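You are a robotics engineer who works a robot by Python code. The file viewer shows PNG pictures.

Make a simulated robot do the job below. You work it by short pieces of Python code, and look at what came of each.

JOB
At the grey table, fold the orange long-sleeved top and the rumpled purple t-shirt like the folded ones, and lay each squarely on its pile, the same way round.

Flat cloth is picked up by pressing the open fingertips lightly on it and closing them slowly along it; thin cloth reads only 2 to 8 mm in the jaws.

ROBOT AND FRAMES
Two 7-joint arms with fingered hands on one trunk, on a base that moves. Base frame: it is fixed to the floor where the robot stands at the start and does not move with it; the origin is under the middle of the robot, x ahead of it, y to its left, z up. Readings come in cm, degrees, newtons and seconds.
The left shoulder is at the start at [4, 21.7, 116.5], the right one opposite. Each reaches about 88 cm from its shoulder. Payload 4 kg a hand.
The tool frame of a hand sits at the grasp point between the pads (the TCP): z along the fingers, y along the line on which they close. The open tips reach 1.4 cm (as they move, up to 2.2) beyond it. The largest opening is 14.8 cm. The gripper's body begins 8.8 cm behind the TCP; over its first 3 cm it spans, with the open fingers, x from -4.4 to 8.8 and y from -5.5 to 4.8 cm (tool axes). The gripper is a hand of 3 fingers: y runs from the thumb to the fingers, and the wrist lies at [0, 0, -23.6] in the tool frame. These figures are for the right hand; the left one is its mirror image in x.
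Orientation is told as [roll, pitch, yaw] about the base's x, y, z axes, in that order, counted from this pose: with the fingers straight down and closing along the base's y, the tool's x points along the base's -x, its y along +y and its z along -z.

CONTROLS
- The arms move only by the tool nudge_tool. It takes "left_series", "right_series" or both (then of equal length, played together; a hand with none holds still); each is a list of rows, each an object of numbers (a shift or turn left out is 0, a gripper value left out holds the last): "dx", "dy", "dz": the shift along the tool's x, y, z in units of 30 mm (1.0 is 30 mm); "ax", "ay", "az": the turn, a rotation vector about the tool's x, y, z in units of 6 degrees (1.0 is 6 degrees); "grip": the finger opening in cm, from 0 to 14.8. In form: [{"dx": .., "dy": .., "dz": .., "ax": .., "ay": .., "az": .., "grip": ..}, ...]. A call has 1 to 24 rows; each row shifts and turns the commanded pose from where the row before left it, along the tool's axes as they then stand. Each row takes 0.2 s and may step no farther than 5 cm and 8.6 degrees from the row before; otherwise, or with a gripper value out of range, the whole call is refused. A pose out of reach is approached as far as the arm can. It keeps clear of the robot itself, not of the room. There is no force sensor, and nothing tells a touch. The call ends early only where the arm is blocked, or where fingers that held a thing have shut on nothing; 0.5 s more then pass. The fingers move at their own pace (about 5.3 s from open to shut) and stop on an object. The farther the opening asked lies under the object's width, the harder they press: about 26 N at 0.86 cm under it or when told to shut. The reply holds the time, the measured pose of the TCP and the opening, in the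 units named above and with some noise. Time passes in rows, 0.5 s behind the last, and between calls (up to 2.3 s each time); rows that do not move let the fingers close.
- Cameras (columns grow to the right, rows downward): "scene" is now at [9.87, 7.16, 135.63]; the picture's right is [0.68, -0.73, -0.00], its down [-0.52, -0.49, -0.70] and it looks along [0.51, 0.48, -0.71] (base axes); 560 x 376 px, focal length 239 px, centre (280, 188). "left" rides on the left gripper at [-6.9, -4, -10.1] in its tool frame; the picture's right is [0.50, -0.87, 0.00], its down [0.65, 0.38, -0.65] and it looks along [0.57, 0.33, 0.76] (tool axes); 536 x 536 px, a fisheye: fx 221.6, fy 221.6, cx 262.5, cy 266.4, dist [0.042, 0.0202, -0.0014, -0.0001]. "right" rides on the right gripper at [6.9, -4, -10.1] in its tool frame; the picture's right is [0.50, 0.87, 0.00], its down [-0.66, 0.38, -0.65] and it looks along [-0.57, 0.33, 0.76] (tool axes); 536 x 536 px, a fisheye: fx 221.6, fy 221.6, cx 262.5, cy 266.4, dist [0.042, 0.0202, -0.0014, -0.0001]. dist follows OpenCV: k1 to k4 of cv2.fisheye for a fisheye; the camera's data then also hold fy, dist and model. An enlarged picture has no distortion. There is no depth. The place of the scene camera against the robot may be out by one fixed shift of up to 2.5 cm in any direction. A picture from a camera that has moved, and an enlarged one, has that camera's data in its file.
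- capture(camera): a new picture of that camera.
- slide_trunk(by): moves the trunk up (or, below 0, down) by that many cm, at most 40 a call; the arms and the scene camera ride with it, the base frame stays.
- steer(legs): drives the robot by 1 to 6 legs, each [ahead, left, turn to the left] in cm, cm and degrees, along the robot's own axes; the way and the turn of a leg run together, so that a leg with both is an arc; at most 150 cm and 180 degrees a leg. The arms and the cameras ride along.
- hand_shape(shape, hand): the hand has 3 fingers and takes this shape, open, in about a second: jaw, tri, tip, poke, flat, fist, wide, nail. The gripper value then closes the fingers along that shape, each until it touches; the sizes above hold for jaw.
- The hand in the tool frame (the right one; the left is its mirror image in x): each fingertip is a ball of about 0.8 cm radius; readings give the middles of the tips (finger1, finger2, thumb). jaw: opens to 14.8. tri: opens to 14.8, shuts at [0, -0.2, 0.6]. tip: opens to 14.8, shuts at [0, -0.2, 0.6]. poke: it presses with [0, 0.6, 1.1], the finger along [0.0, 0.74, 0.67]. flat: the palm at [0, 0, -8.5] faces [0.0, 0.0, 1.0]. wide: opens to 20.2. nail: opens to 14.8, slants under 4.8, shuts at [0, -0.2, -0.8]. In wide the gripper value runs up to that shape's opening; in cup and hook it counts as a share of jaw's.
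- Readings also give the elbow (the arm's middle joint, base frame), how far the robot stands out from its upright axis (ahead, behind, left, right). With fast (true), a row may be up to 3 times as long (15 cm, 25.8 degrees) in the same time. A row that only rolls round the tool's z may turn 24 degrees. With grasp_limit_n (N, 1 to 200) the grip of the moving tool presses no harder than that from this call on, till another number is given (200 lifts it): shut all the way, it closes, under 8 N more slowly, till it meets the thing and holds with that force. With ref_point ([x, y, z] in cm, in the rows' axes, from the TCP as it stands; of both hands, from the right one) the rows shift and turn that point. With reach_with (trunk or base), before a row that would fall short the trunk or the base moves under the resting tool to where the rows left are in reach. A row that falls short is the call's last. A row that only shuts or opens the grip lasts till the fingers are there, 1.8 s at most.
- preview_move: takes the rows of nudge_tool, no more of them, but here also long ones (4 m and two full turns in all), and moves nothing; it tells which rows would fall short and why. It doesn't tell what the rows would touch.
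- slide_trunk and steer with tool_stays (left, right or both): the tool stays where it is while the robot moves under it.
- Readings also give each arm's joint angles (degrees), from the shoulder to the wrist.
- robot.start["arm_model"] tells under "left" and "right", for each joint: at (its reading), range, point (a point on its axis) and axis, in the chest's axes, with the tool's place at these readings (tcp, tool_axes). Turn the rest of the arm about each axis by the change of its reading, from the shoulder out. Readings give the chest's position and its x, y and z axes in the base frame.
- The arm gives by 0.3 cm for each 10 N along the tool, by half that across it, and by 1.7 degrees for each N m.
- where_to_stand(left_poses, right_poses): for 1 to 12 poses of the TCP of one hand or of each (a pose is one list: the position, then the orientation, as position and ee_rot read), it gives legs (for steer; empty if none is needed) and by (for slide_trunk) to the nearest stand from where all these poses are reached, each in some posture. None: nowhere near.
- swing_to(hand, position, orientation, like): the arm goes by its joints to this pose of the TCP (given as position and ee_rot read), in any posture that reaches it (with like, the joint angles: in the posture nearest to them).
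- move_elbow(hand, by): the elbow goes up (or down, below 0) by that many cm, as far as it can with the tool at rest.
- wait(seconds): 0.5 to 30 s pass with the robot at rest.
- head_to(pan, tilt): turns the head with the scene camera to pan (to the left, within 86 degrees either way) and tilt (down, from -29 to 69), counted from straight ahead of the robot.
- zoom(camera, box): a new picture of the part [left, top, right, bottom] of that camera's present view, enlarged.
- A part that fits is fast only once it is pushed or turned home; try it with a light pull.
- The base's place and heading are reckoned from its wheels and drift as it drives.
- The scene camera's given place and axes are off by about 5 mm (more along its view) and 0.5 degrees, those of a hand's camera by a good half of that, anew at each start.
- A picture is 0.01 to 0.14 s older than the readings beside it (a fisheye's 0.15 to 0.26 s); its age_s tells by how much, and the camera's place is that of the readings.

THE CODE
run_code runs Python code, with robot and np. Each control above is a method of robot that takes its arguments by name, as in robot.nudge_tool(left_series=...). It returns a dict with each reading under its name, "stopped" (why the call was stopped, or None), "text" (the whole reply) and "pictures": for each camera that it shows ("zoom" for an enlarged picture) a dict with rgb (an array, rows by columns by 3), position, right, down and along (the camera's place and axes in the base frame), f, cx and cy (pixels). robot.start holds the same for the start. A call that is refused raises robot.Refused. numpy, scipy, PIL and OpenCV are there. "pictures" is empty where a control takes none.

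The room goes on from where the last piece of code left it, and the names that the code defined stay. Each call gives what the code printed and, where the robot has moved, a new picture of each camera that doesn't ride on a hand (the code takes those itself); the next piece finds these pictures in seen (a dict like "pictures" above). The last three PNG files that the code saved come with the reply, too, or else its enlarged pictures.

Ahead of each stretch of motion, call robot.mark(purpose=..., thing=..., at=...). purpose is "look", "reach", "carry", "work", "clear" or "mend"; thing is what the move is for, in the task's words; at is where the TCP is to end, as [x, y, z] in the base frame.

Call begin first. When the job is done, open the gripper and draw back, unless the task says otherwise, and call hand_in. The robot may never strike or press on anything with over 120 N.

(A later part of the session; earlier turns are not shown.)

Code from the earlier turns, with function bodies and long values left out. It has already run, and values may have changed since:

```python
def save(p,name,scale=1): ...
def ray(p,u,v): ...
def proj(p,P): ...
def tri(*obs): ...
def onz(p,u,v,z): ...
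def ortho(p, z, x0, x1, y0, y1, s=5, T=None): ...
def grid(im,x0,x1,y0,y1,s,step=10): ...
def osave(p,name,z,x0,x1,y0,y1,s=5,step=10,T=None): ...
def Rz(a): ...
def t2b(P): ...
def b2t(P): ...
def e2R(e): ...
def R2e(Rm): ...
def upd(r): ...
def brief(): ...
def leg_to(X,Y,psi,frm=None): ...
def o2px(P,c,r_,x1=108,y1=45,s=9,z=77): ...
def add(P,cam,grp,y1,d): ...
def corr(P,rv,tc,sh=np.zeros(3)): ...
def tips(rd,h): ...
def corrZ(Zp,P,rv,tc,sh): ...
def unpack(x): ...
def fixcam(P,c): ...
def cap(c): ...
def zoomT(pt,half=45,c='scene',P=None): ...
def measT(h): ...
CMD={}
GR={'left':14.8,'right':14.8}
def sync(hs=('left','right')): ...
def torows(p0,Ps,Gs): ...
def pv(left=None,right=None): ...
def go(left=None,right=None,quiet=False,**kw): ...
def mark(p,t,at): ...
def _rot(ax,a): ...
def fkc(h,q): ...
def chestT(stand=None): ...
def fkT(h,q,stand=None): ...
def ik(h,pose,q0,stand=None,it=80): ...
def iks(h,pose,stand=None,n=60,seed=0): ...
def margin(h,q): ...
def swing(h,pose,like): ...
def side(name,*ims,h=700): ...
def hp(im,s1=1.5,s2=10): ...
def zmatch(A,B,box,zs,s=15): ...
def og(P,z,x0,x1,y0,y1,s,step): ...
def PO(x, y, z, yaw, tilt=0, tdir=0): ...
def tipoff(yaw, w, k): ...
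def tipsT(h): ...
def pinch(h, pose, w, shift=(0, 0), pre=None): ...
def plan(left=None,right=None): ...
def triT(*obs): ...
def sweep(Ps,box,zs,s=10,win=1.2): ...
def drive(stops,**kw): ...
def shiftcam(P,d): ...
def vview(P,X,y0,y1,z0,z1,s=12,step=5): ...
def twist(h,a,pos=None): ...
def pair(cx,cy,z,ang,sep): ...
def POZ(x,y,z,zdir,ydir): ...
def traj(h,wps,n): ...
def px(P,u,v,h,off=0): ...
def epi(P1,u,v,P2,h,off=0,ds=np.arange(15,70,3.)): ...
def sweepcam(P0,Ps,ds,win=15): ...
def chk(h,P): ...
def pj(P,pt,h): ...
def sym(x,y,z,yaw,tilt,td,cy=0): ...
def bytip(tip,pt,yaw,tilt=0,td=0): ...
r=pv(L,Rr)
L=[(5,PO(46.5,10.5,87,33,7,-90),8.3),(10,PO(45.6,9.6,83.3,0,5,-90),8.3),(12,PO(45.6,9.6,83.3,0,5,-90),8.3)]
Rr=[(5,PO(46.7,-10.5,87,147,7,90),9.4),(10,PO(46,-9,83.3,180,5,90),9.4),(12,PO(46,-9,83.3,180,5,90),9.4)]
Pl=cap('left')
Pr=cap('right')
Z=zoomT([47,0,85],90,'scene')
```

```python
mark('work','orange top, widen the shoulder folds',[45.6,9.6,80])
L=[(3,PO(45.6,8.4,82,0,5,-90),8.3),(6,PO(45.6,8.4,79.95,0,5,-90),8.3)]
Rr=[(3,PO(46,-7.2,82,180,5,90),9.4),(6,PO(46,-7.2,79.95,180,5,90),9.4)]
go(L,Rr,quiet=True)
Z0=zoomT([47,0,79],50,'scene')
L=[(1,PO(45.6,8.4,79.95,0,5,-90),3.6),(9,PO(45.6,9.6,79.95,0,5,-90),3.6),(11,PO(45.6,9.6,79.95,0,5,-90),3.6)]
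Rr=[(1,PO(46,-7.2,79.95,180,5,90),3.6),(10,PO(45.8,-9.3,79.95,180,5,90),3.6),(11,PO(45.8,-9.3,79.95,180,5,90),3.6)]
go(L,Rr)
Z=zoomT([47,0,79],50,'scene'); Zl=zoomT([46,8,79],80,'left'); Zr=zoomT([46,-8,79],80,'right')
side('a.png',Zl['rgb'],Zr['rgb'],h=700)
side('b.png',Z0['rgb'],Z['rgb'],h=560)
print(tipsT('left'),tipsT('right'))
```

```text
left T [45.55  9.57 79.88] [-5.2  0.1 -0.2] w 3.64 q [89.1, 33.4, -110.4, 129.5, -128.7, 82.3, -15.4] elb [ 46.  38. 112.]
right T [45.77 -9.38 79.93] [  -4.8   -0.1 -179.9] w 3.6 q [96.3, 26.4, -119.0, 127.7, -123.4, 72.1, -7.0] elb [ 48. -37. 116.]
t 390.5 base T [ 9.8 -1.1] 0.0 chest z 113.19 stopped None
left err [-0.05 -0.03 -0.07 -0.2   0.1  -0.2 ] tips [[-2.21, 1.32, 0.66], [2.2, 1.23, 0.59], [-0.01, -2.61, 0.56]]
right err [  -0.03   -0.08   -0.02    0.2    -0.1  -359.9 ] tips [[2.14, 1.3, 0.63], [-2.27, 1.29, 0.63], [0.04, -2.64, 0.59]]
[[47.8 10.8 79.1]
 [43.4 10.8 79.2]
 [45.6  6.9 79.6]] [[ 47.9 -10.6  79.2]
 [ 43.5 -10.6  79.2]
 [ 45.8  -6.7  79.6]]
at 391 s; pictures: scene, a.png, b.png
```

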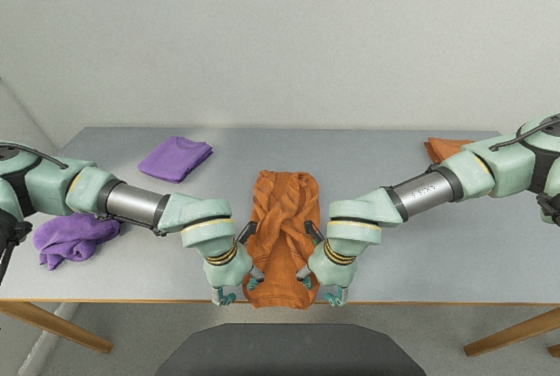

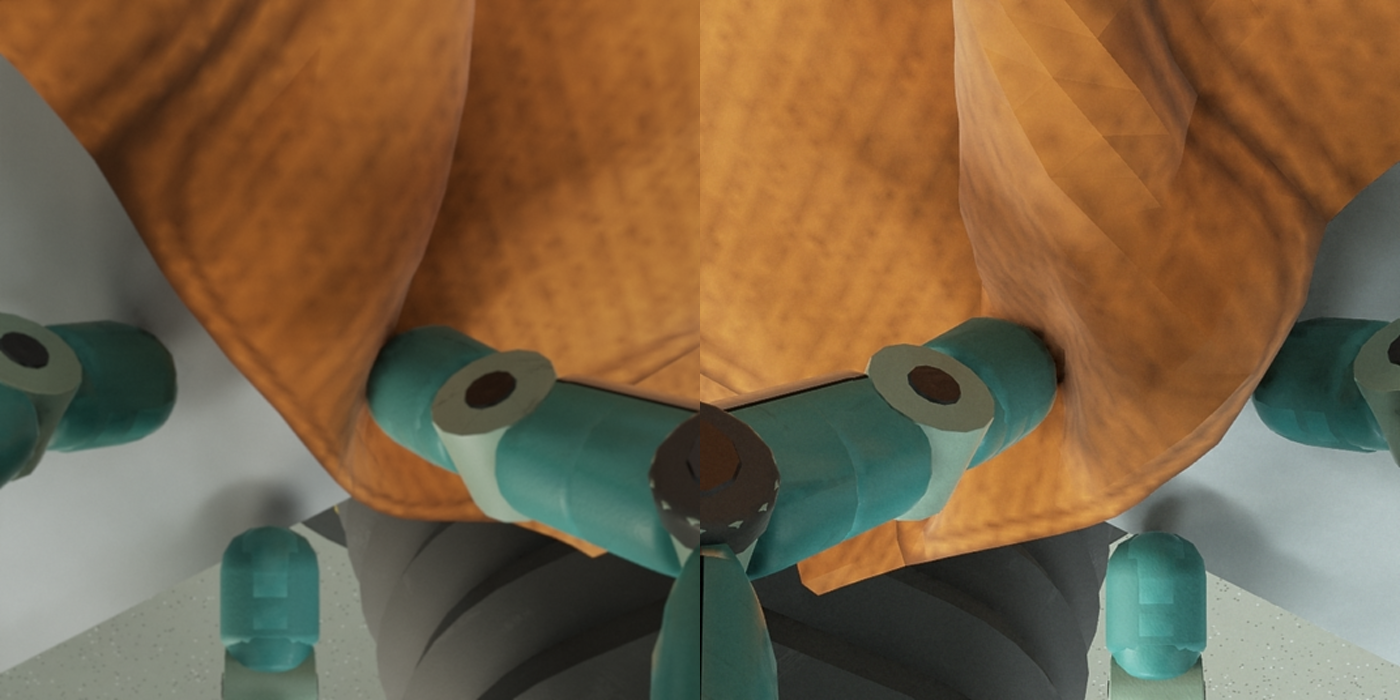

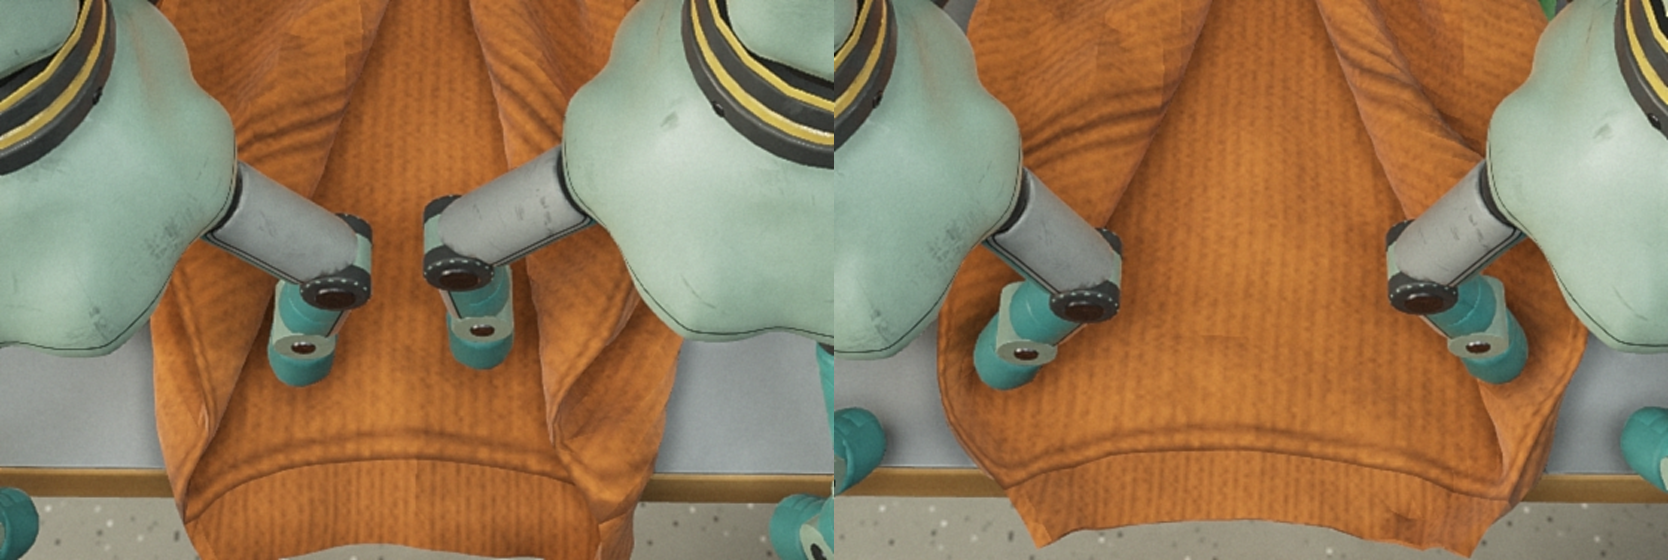

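```python
L=[(1,PO(45.6,9.5,79.75,0,3,-90),0),(7,PO(45.6,8.8,79.65,0,2,-90),0),(9,PO(45.6,8.8,79.65,0,2,-90),0)]
Rr=[(1,PO(45.8,-9.2,79.75,180,3,90),0),(7,PO(45.7,-8.6,79.65,180,2,90),0),(9,PO(45.7,-8.6,79.65,180,2,90),0)]
go(L,Rr); GR['left']=GR['right']=0
Z=zoomT([47,0,79],50,'scene'); Zl=zoomT([46,8,79],80,'left'); Zr=zoomT([46,-8,79],80,'right')
side('a.png',Zl['rgb'],Zr['rgb'],h=700)
side('b.png',Z['rgb'],h=560)
```

```text
left T [45.62  8.79 79.79] [-2.2 -0.1  0.2] w 0.0 q [89.7, 29.6, -110.9, 128.2, -129.1, 85.1, -13.7] elb [ 47.  36. 112.]
right T [45.66 -8.66 79.78] [  -2.    -0.1 -179.9] w 0.0 q [96.5, 22.8, -119.1, 126.4, -122.9, 74.5, -6.1] elb [ 49. -34. 116.]
t 392.8 base T [ 9.8 -1.1] 0.0 chest z 113.19 stopped None
left err [ 0.02 -0.01  0.14 -0.2  -0.1   0.2 ] tips [[-0.44, 0.48, 0.87], [0.57, 0.33, 0.74], [0.0, -1.07, 0.7]]
right err [  -0.04   -0.06    0.13    0.     -0.1  -359.9 ] tips [[0.52, 0.45, 0.72], [-0.56, 0.37, 0.66], [-0.02, -1.02, 0.57]]
at 393 s; pictures: scene, a.png, b.png
```

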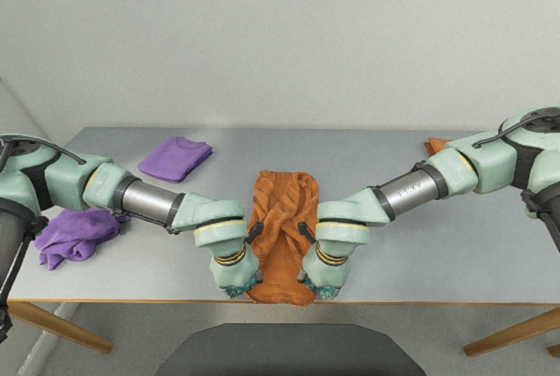

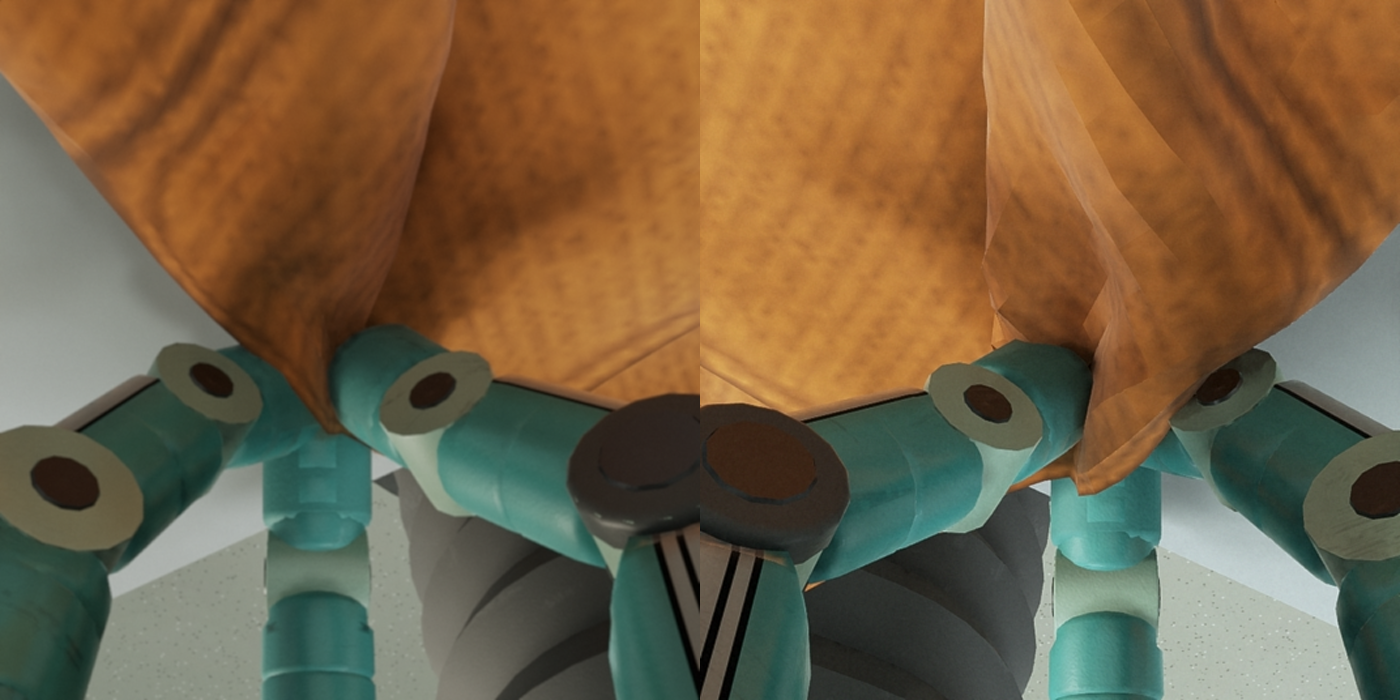

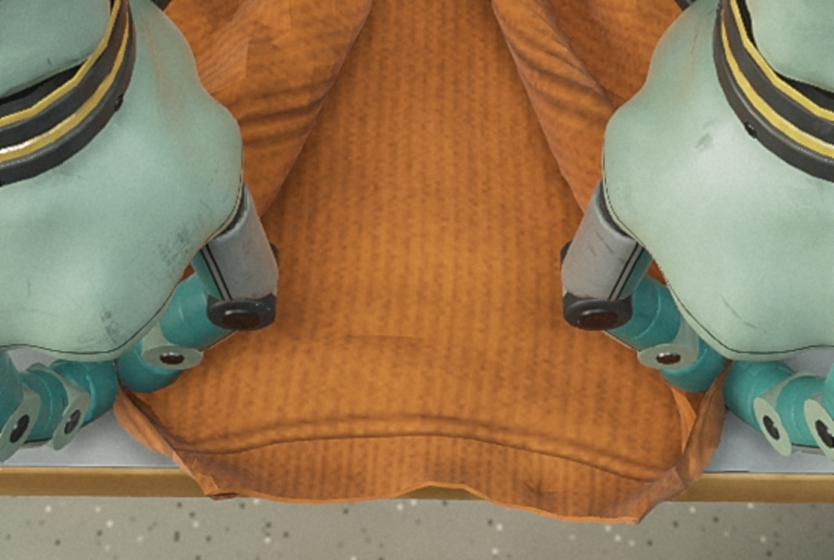

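```python
mark('work','orange top, fold in half',[81,7,82.5])
L=[(3,PO(47.5,8.8,82.3,8,14,-90)),(8,PO(54,8.5,88.5,45,38,-90)),(14,PO(60.3,8.1,94.5,88,52,-90))]
Rr=[(3,PO(47.5,-8.7,82.3,172,14,90)),(8,PO(54,-9.0,88.5,135,38,90)),(14,PO(60,-9.4,94.5,92,52,90))]
r=pv(L,Rr)
if 'every row' in r['text']:
    go(L,Rr)
    Z=zoomT([60,0,86],80,'scene'); Pl=cap('left'); Pr=cap('right')
    side('a.png',Pl['rgb'],Pr['rgb'],h=700)
    side('b.png',Z['rgb'],h=700)
```

```text
left max step 1.5 max turn 7.7
right max step 1.5 max turn 7.7
every row is in reach
left fingertips at the last pose, as now bent (base frame): [[51.2, 31.9, 93.7], [51.5, 31.4, 94.4], [52.7, 32.3, 94.1]]
right fingertips at the last pose, as now bent (base frame): [[57.9, 16.3, 93.7], [57.6, 16.9, 94.6], [59.1, 17.1, 94.2]]
left T [60.24  8.16 94.49] [-2.8 51.9 86.4] w 0.0 q [75.8, 48.5, -76.2, 100.2, -79.6, 66.2, 19.6] elb [ 40.  46. 108.]
right T [59.88 -9.4  94.53] [ -2.8 -51.7  93.6] w 0.0 q [84.1, 48.9, -88.5, 101.6, -71.3, 57.8, 19.7] elb [ 40. -48. 111.]
t 398.8 base T [ 9.8 -1.1] 0.0 chest z 113.2 stopped None
left err [-0.06  0.06 -0.01 -0.24 -0.06 -0.35] tips [[-0.44, 0.48, 0.87], [0.51, 0.3, 0.74], [-0.03, -1.01, 0.72]]
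right err [-0.12  0.    0.03 -0.24  0.26  0.35] tips [[0.52, 0.45, 0.72], [-0.56, 0.37, 0.66], [-0.02, -1.02, 0.57]]
at 399 s; pictures: scene, a.png, b.png
```

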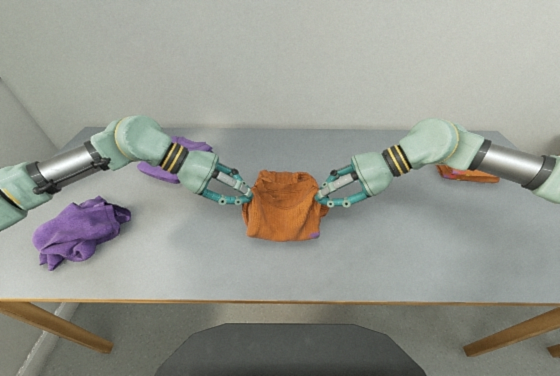

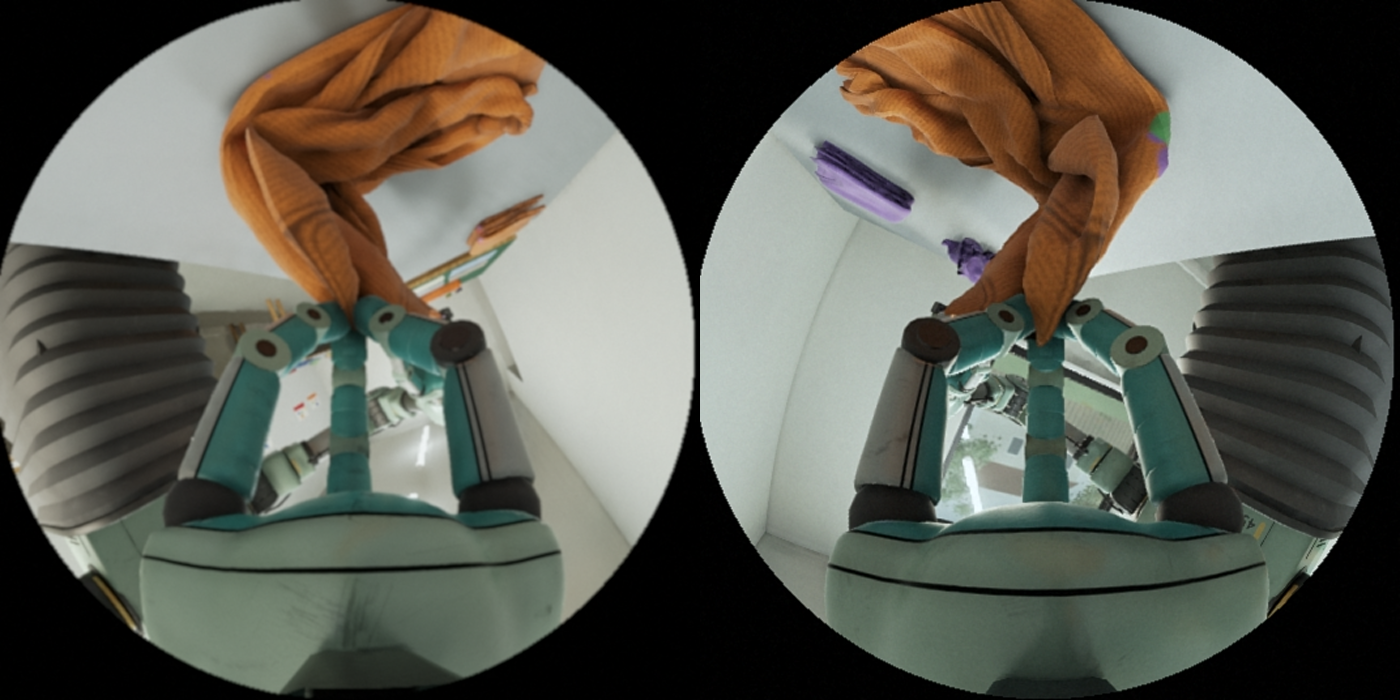

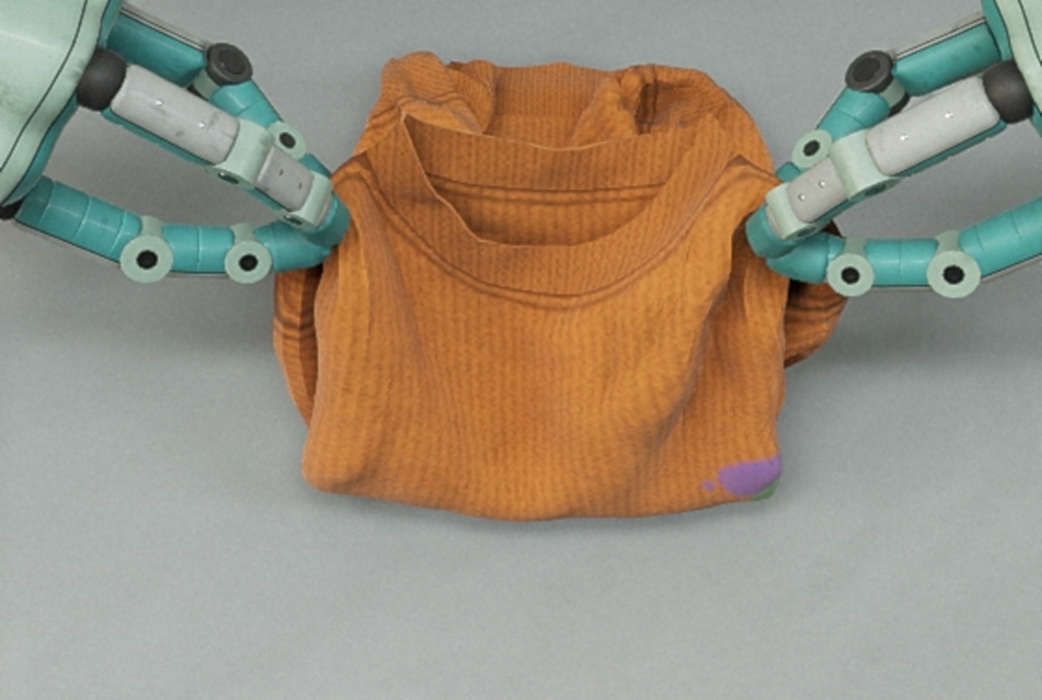

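```python
drive([(18,-1.1,0)]); sync()
print(CMD)
L=[(7,PO(71.5,7.8,93,140,52,-88)),(13,PO(75,7.6,89.5,185,52,-85)),(19,PO(80.3,7.3,83.2,182,50,-82))]
Rr=[(7,PO(71.1,-10.0,93,40,52,88)),(13,PO(74.5,-10.3,89.5,-5,52,85)),(19,PO(79.7,-10.6,83.2,-2,50,82))]
r=pv(L,Rr)
if 'every row' in r['text']:
    go(L,Rr)
    Z=zoomT([73,-1,80],70,'scene'); Pl=cap('left'); Pr=cap('right')
    side('a.png',Pl['rgb'],Pr['rgb'],h=700)
    side('b.png',og(Z,80,56,92,-22,20,22,2),h=792)
```

```text
left T [68.39  8.21 94.52] [-2.8 51.8 86.4] w 0.0 q [75.9, 48.5, -76.2, 100.2, -79.6, 66.2, 19.6] elb [ 48.  46. 108.]
right T [68.05 -9.38 94.56] [ -3.  -51.7  93.8] w 0.0 q [84.1, 48.9, -88.5, 101.6, -71.4, 57.8, 19.7] elb [ 48. -48. 111.]
t 401.0 base T [18.1 -1.1] 0.2 chest z 113.2 stopped None
{'left': array([68.39148045,  8.20750887, 94.52      , -2.8       , 51.8       , 86.4       ]), 'right': array([ 68.04571425,  -9.38292449,  94.56      ,  -3.        , -51.7       ,  93.8       ])}
left max step 1.0 max turn 7.5
right max step 1.0 max turn 7.5
every row is in reach
left fingertips at the last pose, as now bent (base frame): [[70.1, 39.0, 83.0], [70.9, 39.5, 83.0], [70.1, 40.1, 82.0]]
right fingertips at the last pose, as now bent (base frame): [[76.2, 24.0, 83.0], [77.2, 24.4, 83.1], [77.1, 23.3, 82.0]]
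left T [80.34  7.27 83.19] [  50.     4.4 -175.7] w 0.0 q [71.5, 32.7, -82.3, 66.6, -74.5, 62.2, 90.1] elb [ 53.  38. 103.]
right T [ 79.73 -10.59  83.18] [49.8 -4.5 -4.3] w 0.0 q [78.2, 35.3, -96.3, 68.9, -59.6, 55.1, 86.2] elb [ 53. -41. 106.]
t 409.6 base T [18.1 -1.1] 0.2 chest z 113.2 stopped None
left err [ 0.04 -0.03 -0.01  0.16 -0.19  0.17] tips [[-0.54, 0.39, 0.87], [0.51, 0.3, 0.74], [0.01, -1.09, 0.7]]
right err [ 0.03  0.01 -0.02 -0.04  0.09 -0.17] tips [[0.52, 0.45, 0.72], [-0.5, 0.48, 0.7], [-0.02, -1.02, 0.57]]
at 410 s; pictures: scene, a.png, b.png
```

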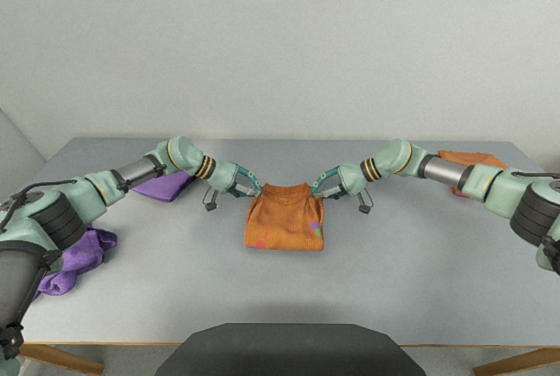

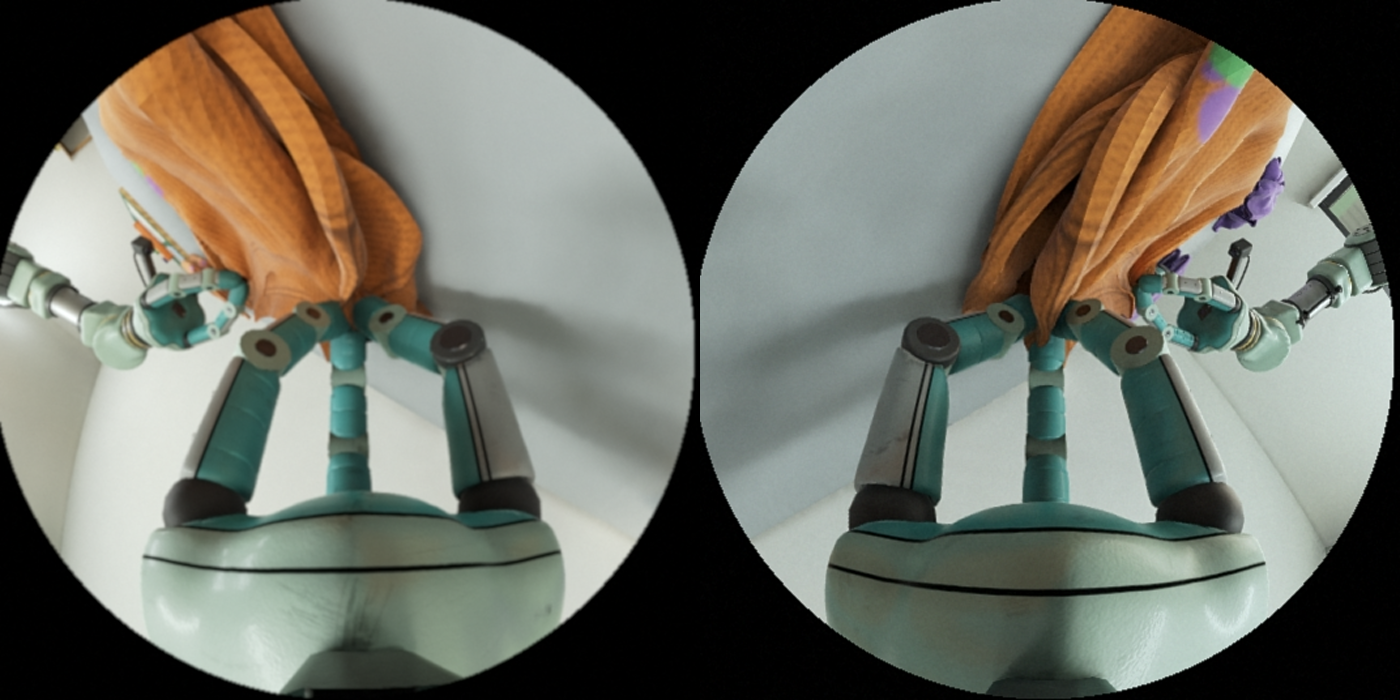

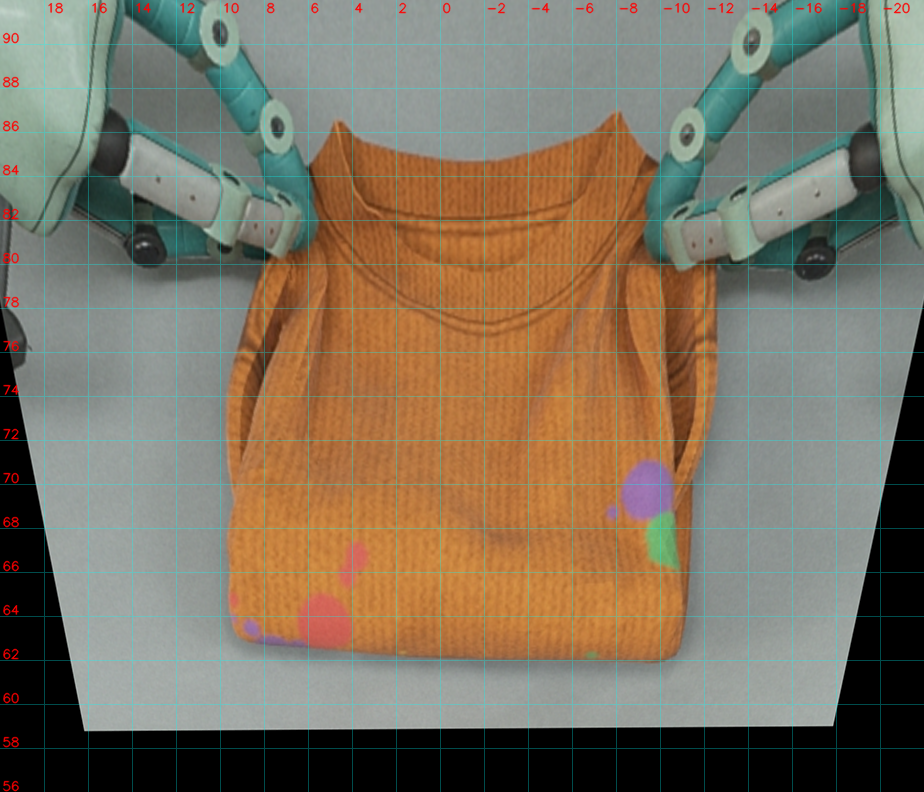

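```python
mark('clear','orange top',[80,9,86])
L=[(2,PO(80.6,7.6,82.5,182,48,-82)),(3,PO(80.6,7.6,82.5,182,48,-82),3.0),(7,PO(80.6,8.0,82.6,182,48,-82),3.0),(10,PO(80.4,10.8,83.4,182,42,-82),3.6),(16,PO(80,7.5,87,180,4,-90),5.5)]
Rr=[(2,PO(80,-10.9,82.5,-2,48,82)),(3,PO(80,-10.9,82.5,-2,48,82),3.0),(7,PO(80,-11.3,82.6,-2,48,82),3.0),(10,PO(79.8,-14.1,83.4,-2,42,82),3.6),(16,PO(79.5,-11,87,0,4,90),5.5)]
r=pv(L,Rr)
if 'every row' in r['text']:
    go(L,Rr)
    Z=zoomT([73,-1,80],70,'scene'); Zl=zoomT([76,5,80],110,'left'); Zr=zoomT([76,-8,80],110,'right')
    side('a.png',Zl['rgb'],Zr['rgb'],h=800)
    side('b.png',og(Z,80,56,92,-22,20,22,2),h=792)
    side('c.png',og(Zl,79,68,90,-4,16,32,2),og(Zr,79,68,90,-20,0,32,2),h=704)
```

```text
left max step 1.3 max turn 7.5
right max step 1.3 max turn 7.5
every row is in reach
left fingertips at the last pose, as now bent (base frame): [[69.5, 39.3, 86.3], [70.3, 39.9, 86.4], [69.3, 40.9, 86.3]]
right fingertips at the last pose, as now bent (base frame): [[76.3, 23.2, 86.3], [77.1, 23.7, 86.3], [77.3, 22.1, 86.3]]
left T [80.11  7.42 86.99] [  4.    0.  179.9] w 5.47 q [96.6, 13.3, -110.1, 61.4, -98.2, 88.1, 108.6] elb [ 58.  26. 116.]
right T [ 79.61 -11.01  86.95] [ 4.   0.1 -0. ] w 5.46 q [103.6, 12.9, -125.6, 64.8, -80.9, 76.7, 109.5] elb [ 58. -28. 120.]
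t 414.5 base T [18.1 -1.1] 0.2 chest z 113.2 stopped None
left err [ 0.11 -0.08 -0.01 -0.    0.   -0.1 ] tips [[-3.1, 1.76, 0.62], [3.13, 1.75, 0.64], [0.02, -3.46, 0.64]]
right err [ 0.11 -0.01 -0.05 -0.    0.1  -0.  ] tips [[3.07, 1.81, 0.62], [-3.16, 1.82, 0.59], [0.06, -3.6, 0.64]]
at 415 s; pictures: scene, a.png, b.png, c.png
```

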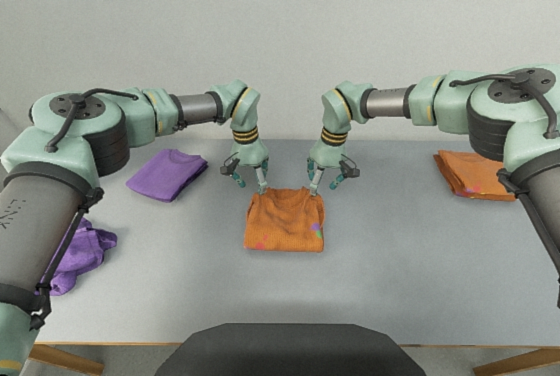

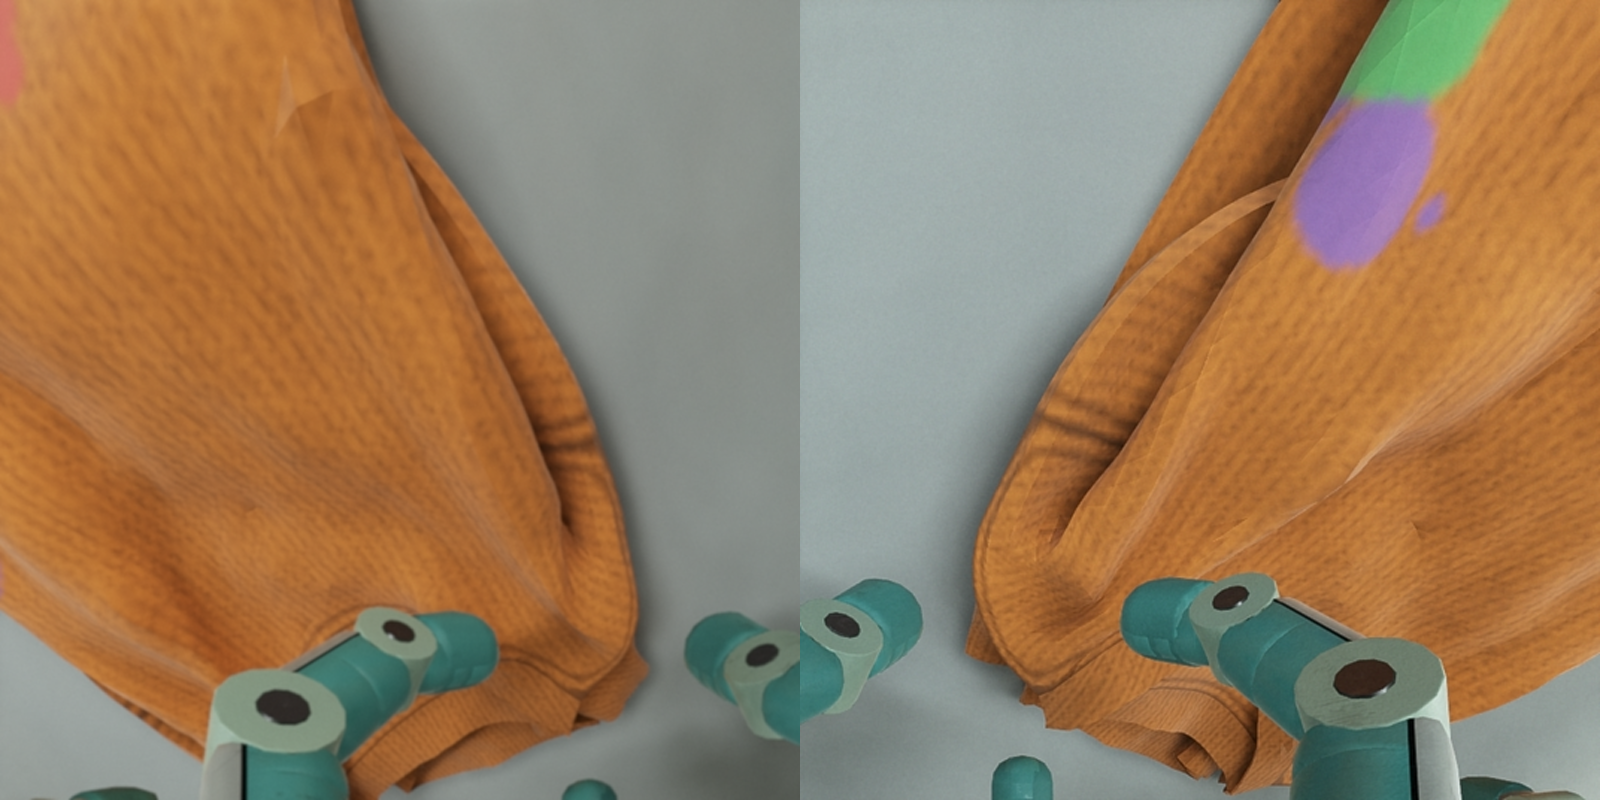

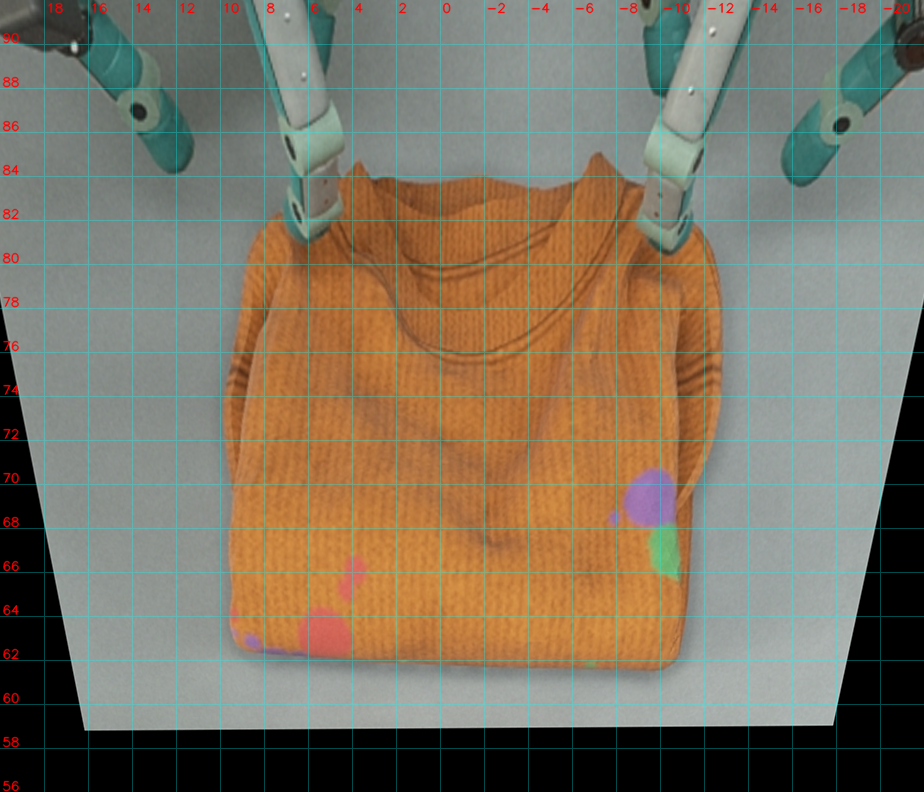

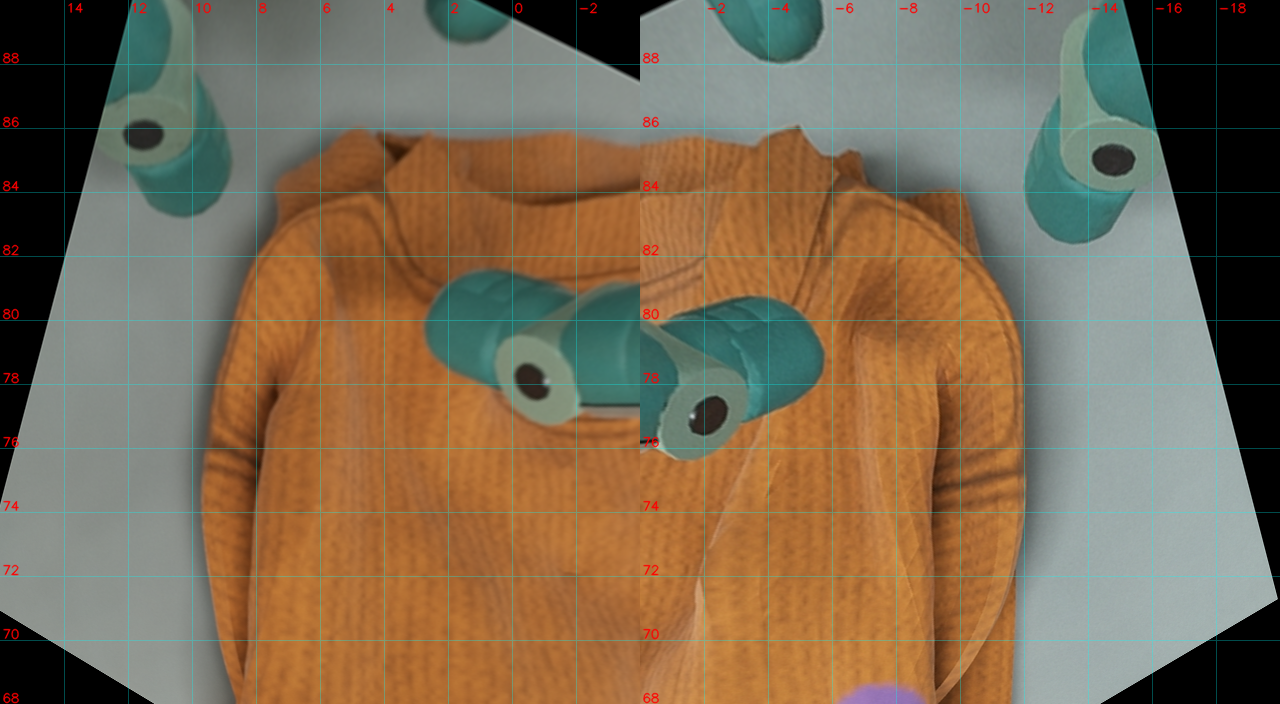

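```python
mark('reach','folded orange top, open corners',[80,6.8,79.8])
L=[(5,PO(80,6.9,81.5,180),5.5),(8,PO(80,6.9,80.0,180),5.5)]
Rr=[(5,PO(79.5,-9.8,81.5,0),5.5),(8,PO(79.5,-9.8,80.0,0),5.5)]
r=pv(L,Rr)
if 'every row' in r['text']:
    go(L,Rr)
    Zl=zoomT([80,6.9,79],80,'left'); Zr=zoomT([79.5,-9.8,79],80,'right')
    side('a.png',Zl['rgb'],Zr['rgb'],h=700)
    print(tipsT('left'),tipsT('right'))
```

```text
left max step 1.5 max turn 1.2
right max step 1.5 max turn 1.2
every row is in reach
left fingertips at the last pose, as now bent (base frame): [[67.9, 36.5, 79.4], [73.6, 39.1, 79.4], [68.5, 42.6, 79.4]]
right fingertips at the last pose, as now bent (base frame): [[72.8, 24.4, 79.4], [78.5, 27.0, 79.4], [77.9, 20.8, 79.4]]
left T [80.07  6.76 80.39] [  0.3  -0.1 179.9] w 5.54 q [90.3, 8.7, -112.6, 55.7, -101.0, 84.8, 110.0] elb [ 59.  24. 112.]
right T [79.52 -9.76 80.07] [ 0.2 -0.1  0. ] w 5.5 q [96.4, 7.8, -127.9, 59.6, -83.8, 73.2, 112.8] elb [ 59. -25. 116.]
t 416.8 base T [18.1 -1.1] 0.2 chest z 113.21 stopped None
left err [ 0.07 -0.14  0.39  0.3  -0.1  -0.1 ] tips [[-3.06, 1.85, 0.45], [3.13, 1.75, 0.64], [0.02, -3.46, 0.64]]
right err [ 0.02  0.04  0.07  0.2  -0.1   0.  ] tips [[3.07, 1.81, 0.62], [-3.16, 1.82, 0.59], [0.06, -3.6, 0.64]]
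[[77.   4.9 80. ]
 [83.2  5.  79.8]
 [80.1 10.2 79.7]] [[ 76.5  -7.9  79.5]
 [ 82.7  -7.9  79.5]
 [ 79.5 -13.4  79.4]]
at 417 s; pictures: scene, a.png
```

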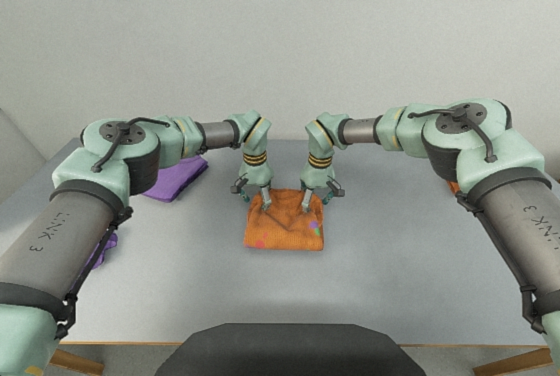

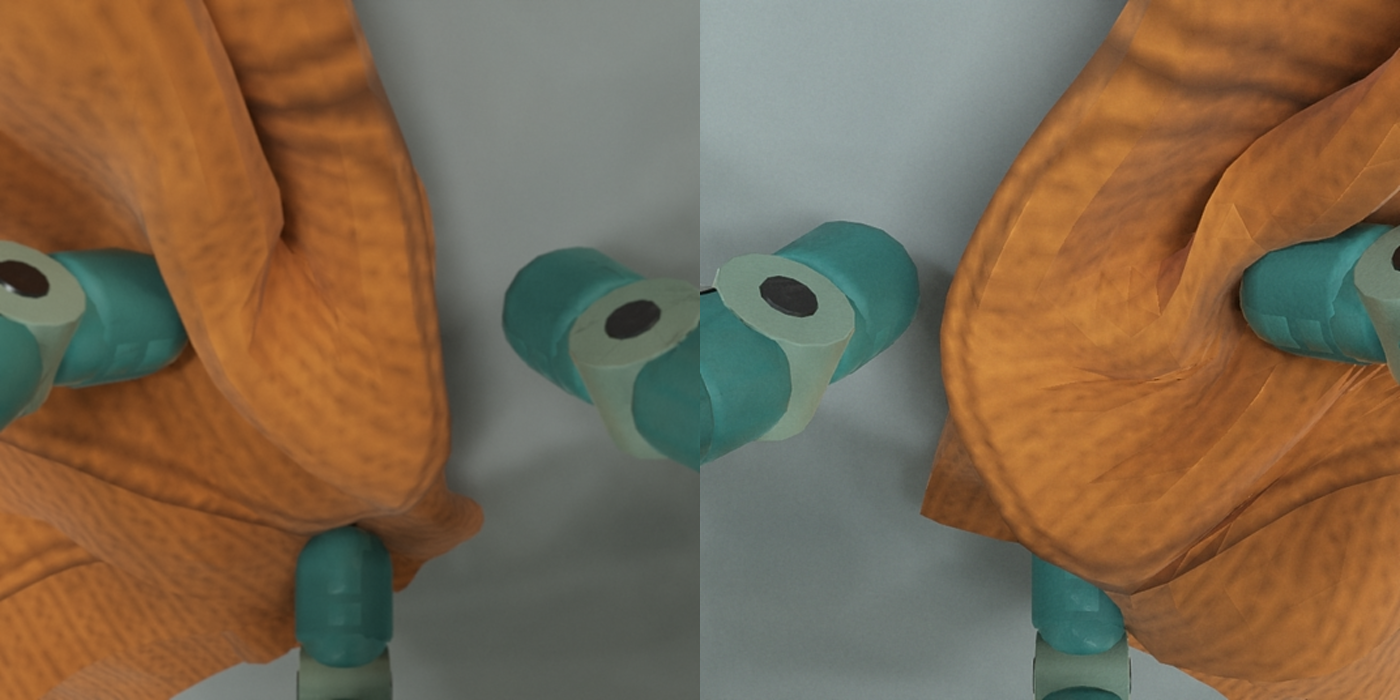

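```python
L=[(2,PO(80,6.9,79.8,180,7,-90),5.5),(3,PO(80,6.9,79.8,180,7,-90),0),(13,PO(80,6.2,79.85,180,11,-90),0),(15,PO(80,6.2,79.85,180,11,-90),0)]
Rr=[(2,PO(79.5,-9.8,79.72,0,3,90),5.5),(3,PO(79.5,-9.8,79.72,0,3,90),0),(13,PO(79.5,-9.2,79.7,0,7,90),0),(15,PO(79.5,-9.2,79.7,0,7,90),0)]
go(L,Rr); GR['left']=GR['right']=0
Zl=zoomT([80,6.2,79],80,'left'); Zr=zoomT([79.5,-9.2,79],80,'right'); Z=zoomT([73,-1,80],70,'scene')
side('a.png',Zl['rgb'],Zr['rgb'],h=700)
side('b.png',og(Z,80,56,92,-22,20,22,2),h=792)
print(tipsT('left'),tipsT('right'))
```

```text
left T [80.09  6.19 79.95] [ 11.    0.3 179.9] w 0.47 q [87.3, 14.7, -106.2, 59.4, -97.5, 78.3, 108.9] elb [ 58.  27. 111.]
right T [79.63 -9.24 79.81] [ 6.9 -0.2 -0.3] w 0.67 q [94.9, 11.5, -124.1, 61.1, -81.7, 69.5, 111.6] elb [ 59. -27. 115.]
t 424.9 base T [18.1 -1.1] 0.2 chest z 113.21 stopped None
left err [ 0.09 -0.01  0.1   0.    0.3  -0.1 ] tips [[-1.24, 0.75, -0.02], [0.89, 0.97, 0.84], [0.01, -0.42, 0.58]]
right err [ 0.13 -0.04  0.11 -0.1  -0.2  -0.3 ] tips [[1.57, 0.78, 0.2], [-1.2, 1.03, 0.56], [0.02, -0.33, 0.39]]
[[78.8  5.5 80.1]
 [81.   5.1 79.3]
 [80.1  6.5 79.3]] [[78.1 -8.4 79.7]
 [80.8 -8.2 79.4]
 [79.6 -9.5 79.4]]
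at 425 s; pictures: scene, a.png, b.png
```

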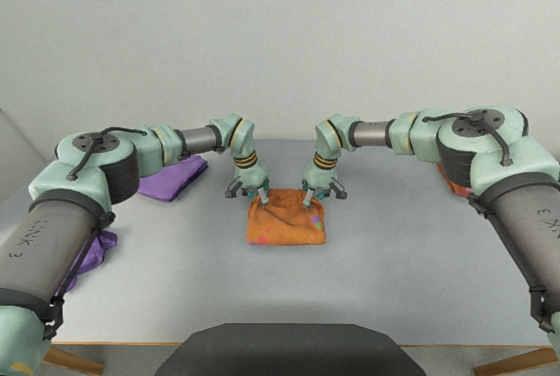

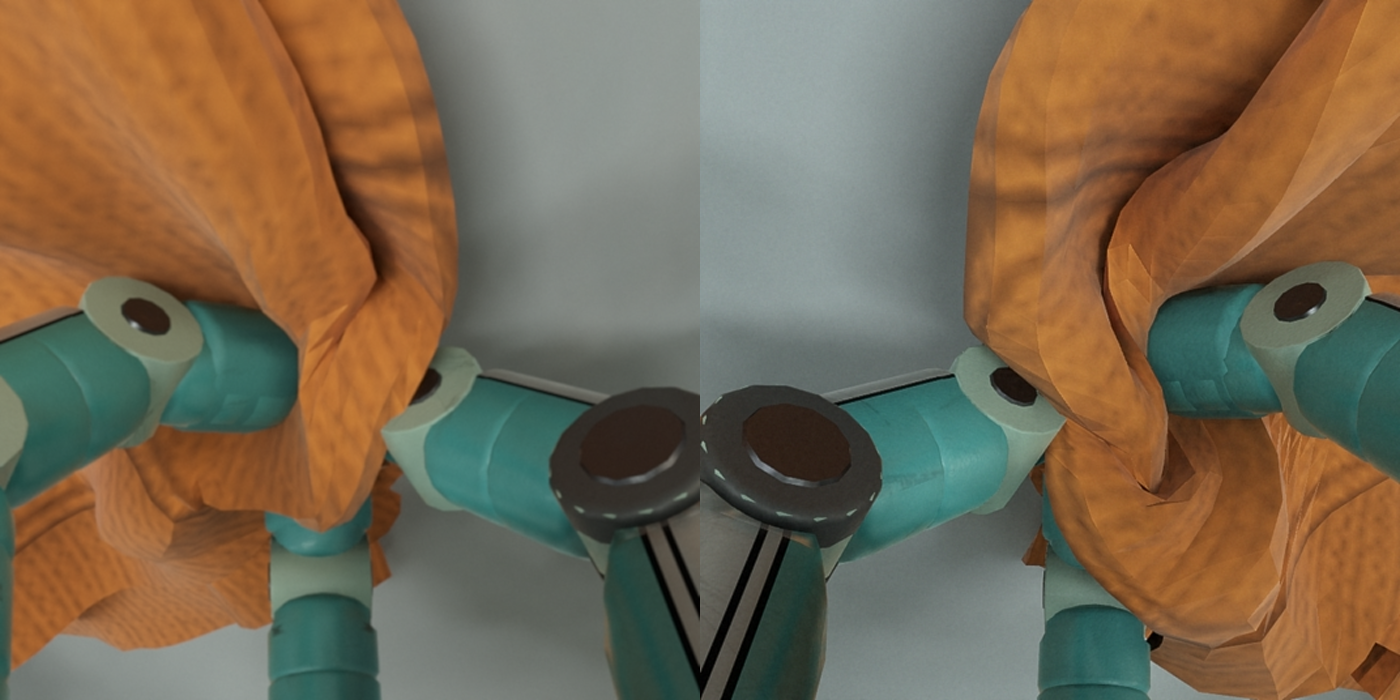

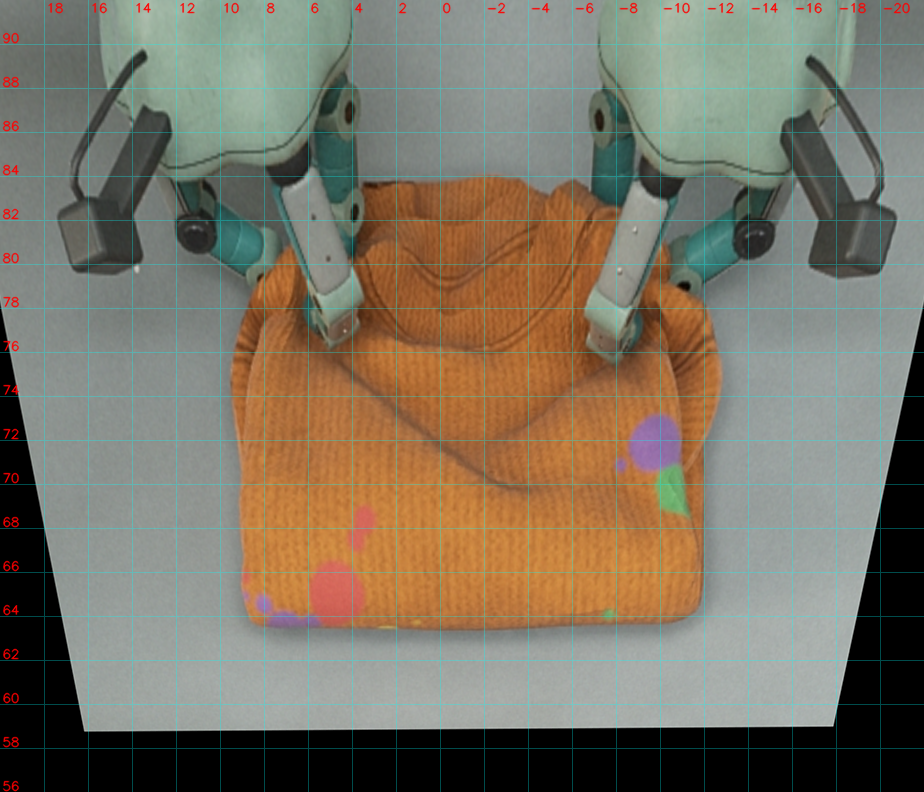

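```python
mark('carry','folded orange top, to its pile',[95,-57,86])
L=[(3,PO(79,6.3,82.5,174,18,-90)),(8,PO(74.5,6.5,88,145,38,-90))]
Rr=[(3,PO(78.5,-9.3,82.5,6,16,90)),(8,PO(74.2,-9.3,88,35,38,90))]
r=pv(L,Rr)
if 'every row' in r['text']:
    go(L,Rr)
    Z=zoomT([73,-1,82],70,'scene'); Pl=cap('left'); Pr=cap('right')
    side('a.png',Pl['rgb'],Pr['rgb'],h=800)
    side('b.png',Z['rgb'],h=700)
```

```text
left max step 1.4 max turn 7.2
right max step 1.4 max turn 7.4
every row is in reach
left fingertips at the last pose, as now bent (base frame): [[63.7, 36.3, 87.9], [65.9, 35.4, 88.2], [65.4, 36.8, 87.3]]
right fingertips at the last pose, as now bent (base frame): [[69.8, 21.6, 87.7], [71.0, 23.8, 88.4], [71.4, 22.5, 87.4]]
left T [74.53  6.42 87.99] [ 32.8  20.7 151.2] w 0.4 q [83.1, 35.8, -90.3, 83.8, -85.0, 68.2, 74.9] elb [ 53.  40. 110.]
right T [74.19 -9.22 87.94] [ 32.4 -20.7  28.9] w 0.65 q [91.6, 36.3, -104.8, 85.2, -71.8, 59.0, 72.8] elb [ 53. -42. 113.]
t 430.3 base T [18.1 -1.1] 0.2 chest z 113.2 stopped None
left err [ 0.03 -0.08 -0.01  0.18  0.02  0.09] tips [[-1.27, 0.78, 0.0], [0.89, 0.97, 0.84], [0.01, -0.42, 0.58]]
right err [-0.01  0.08 -0.06 -0.22 -0.02  0.01] tips [[1.45, 0.95, 0.21], [-1.2, 1.03, 0.56], [-0.01, -0.28, 0.52]]
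at 431 s; pictures: scene, a.png, b.png
```

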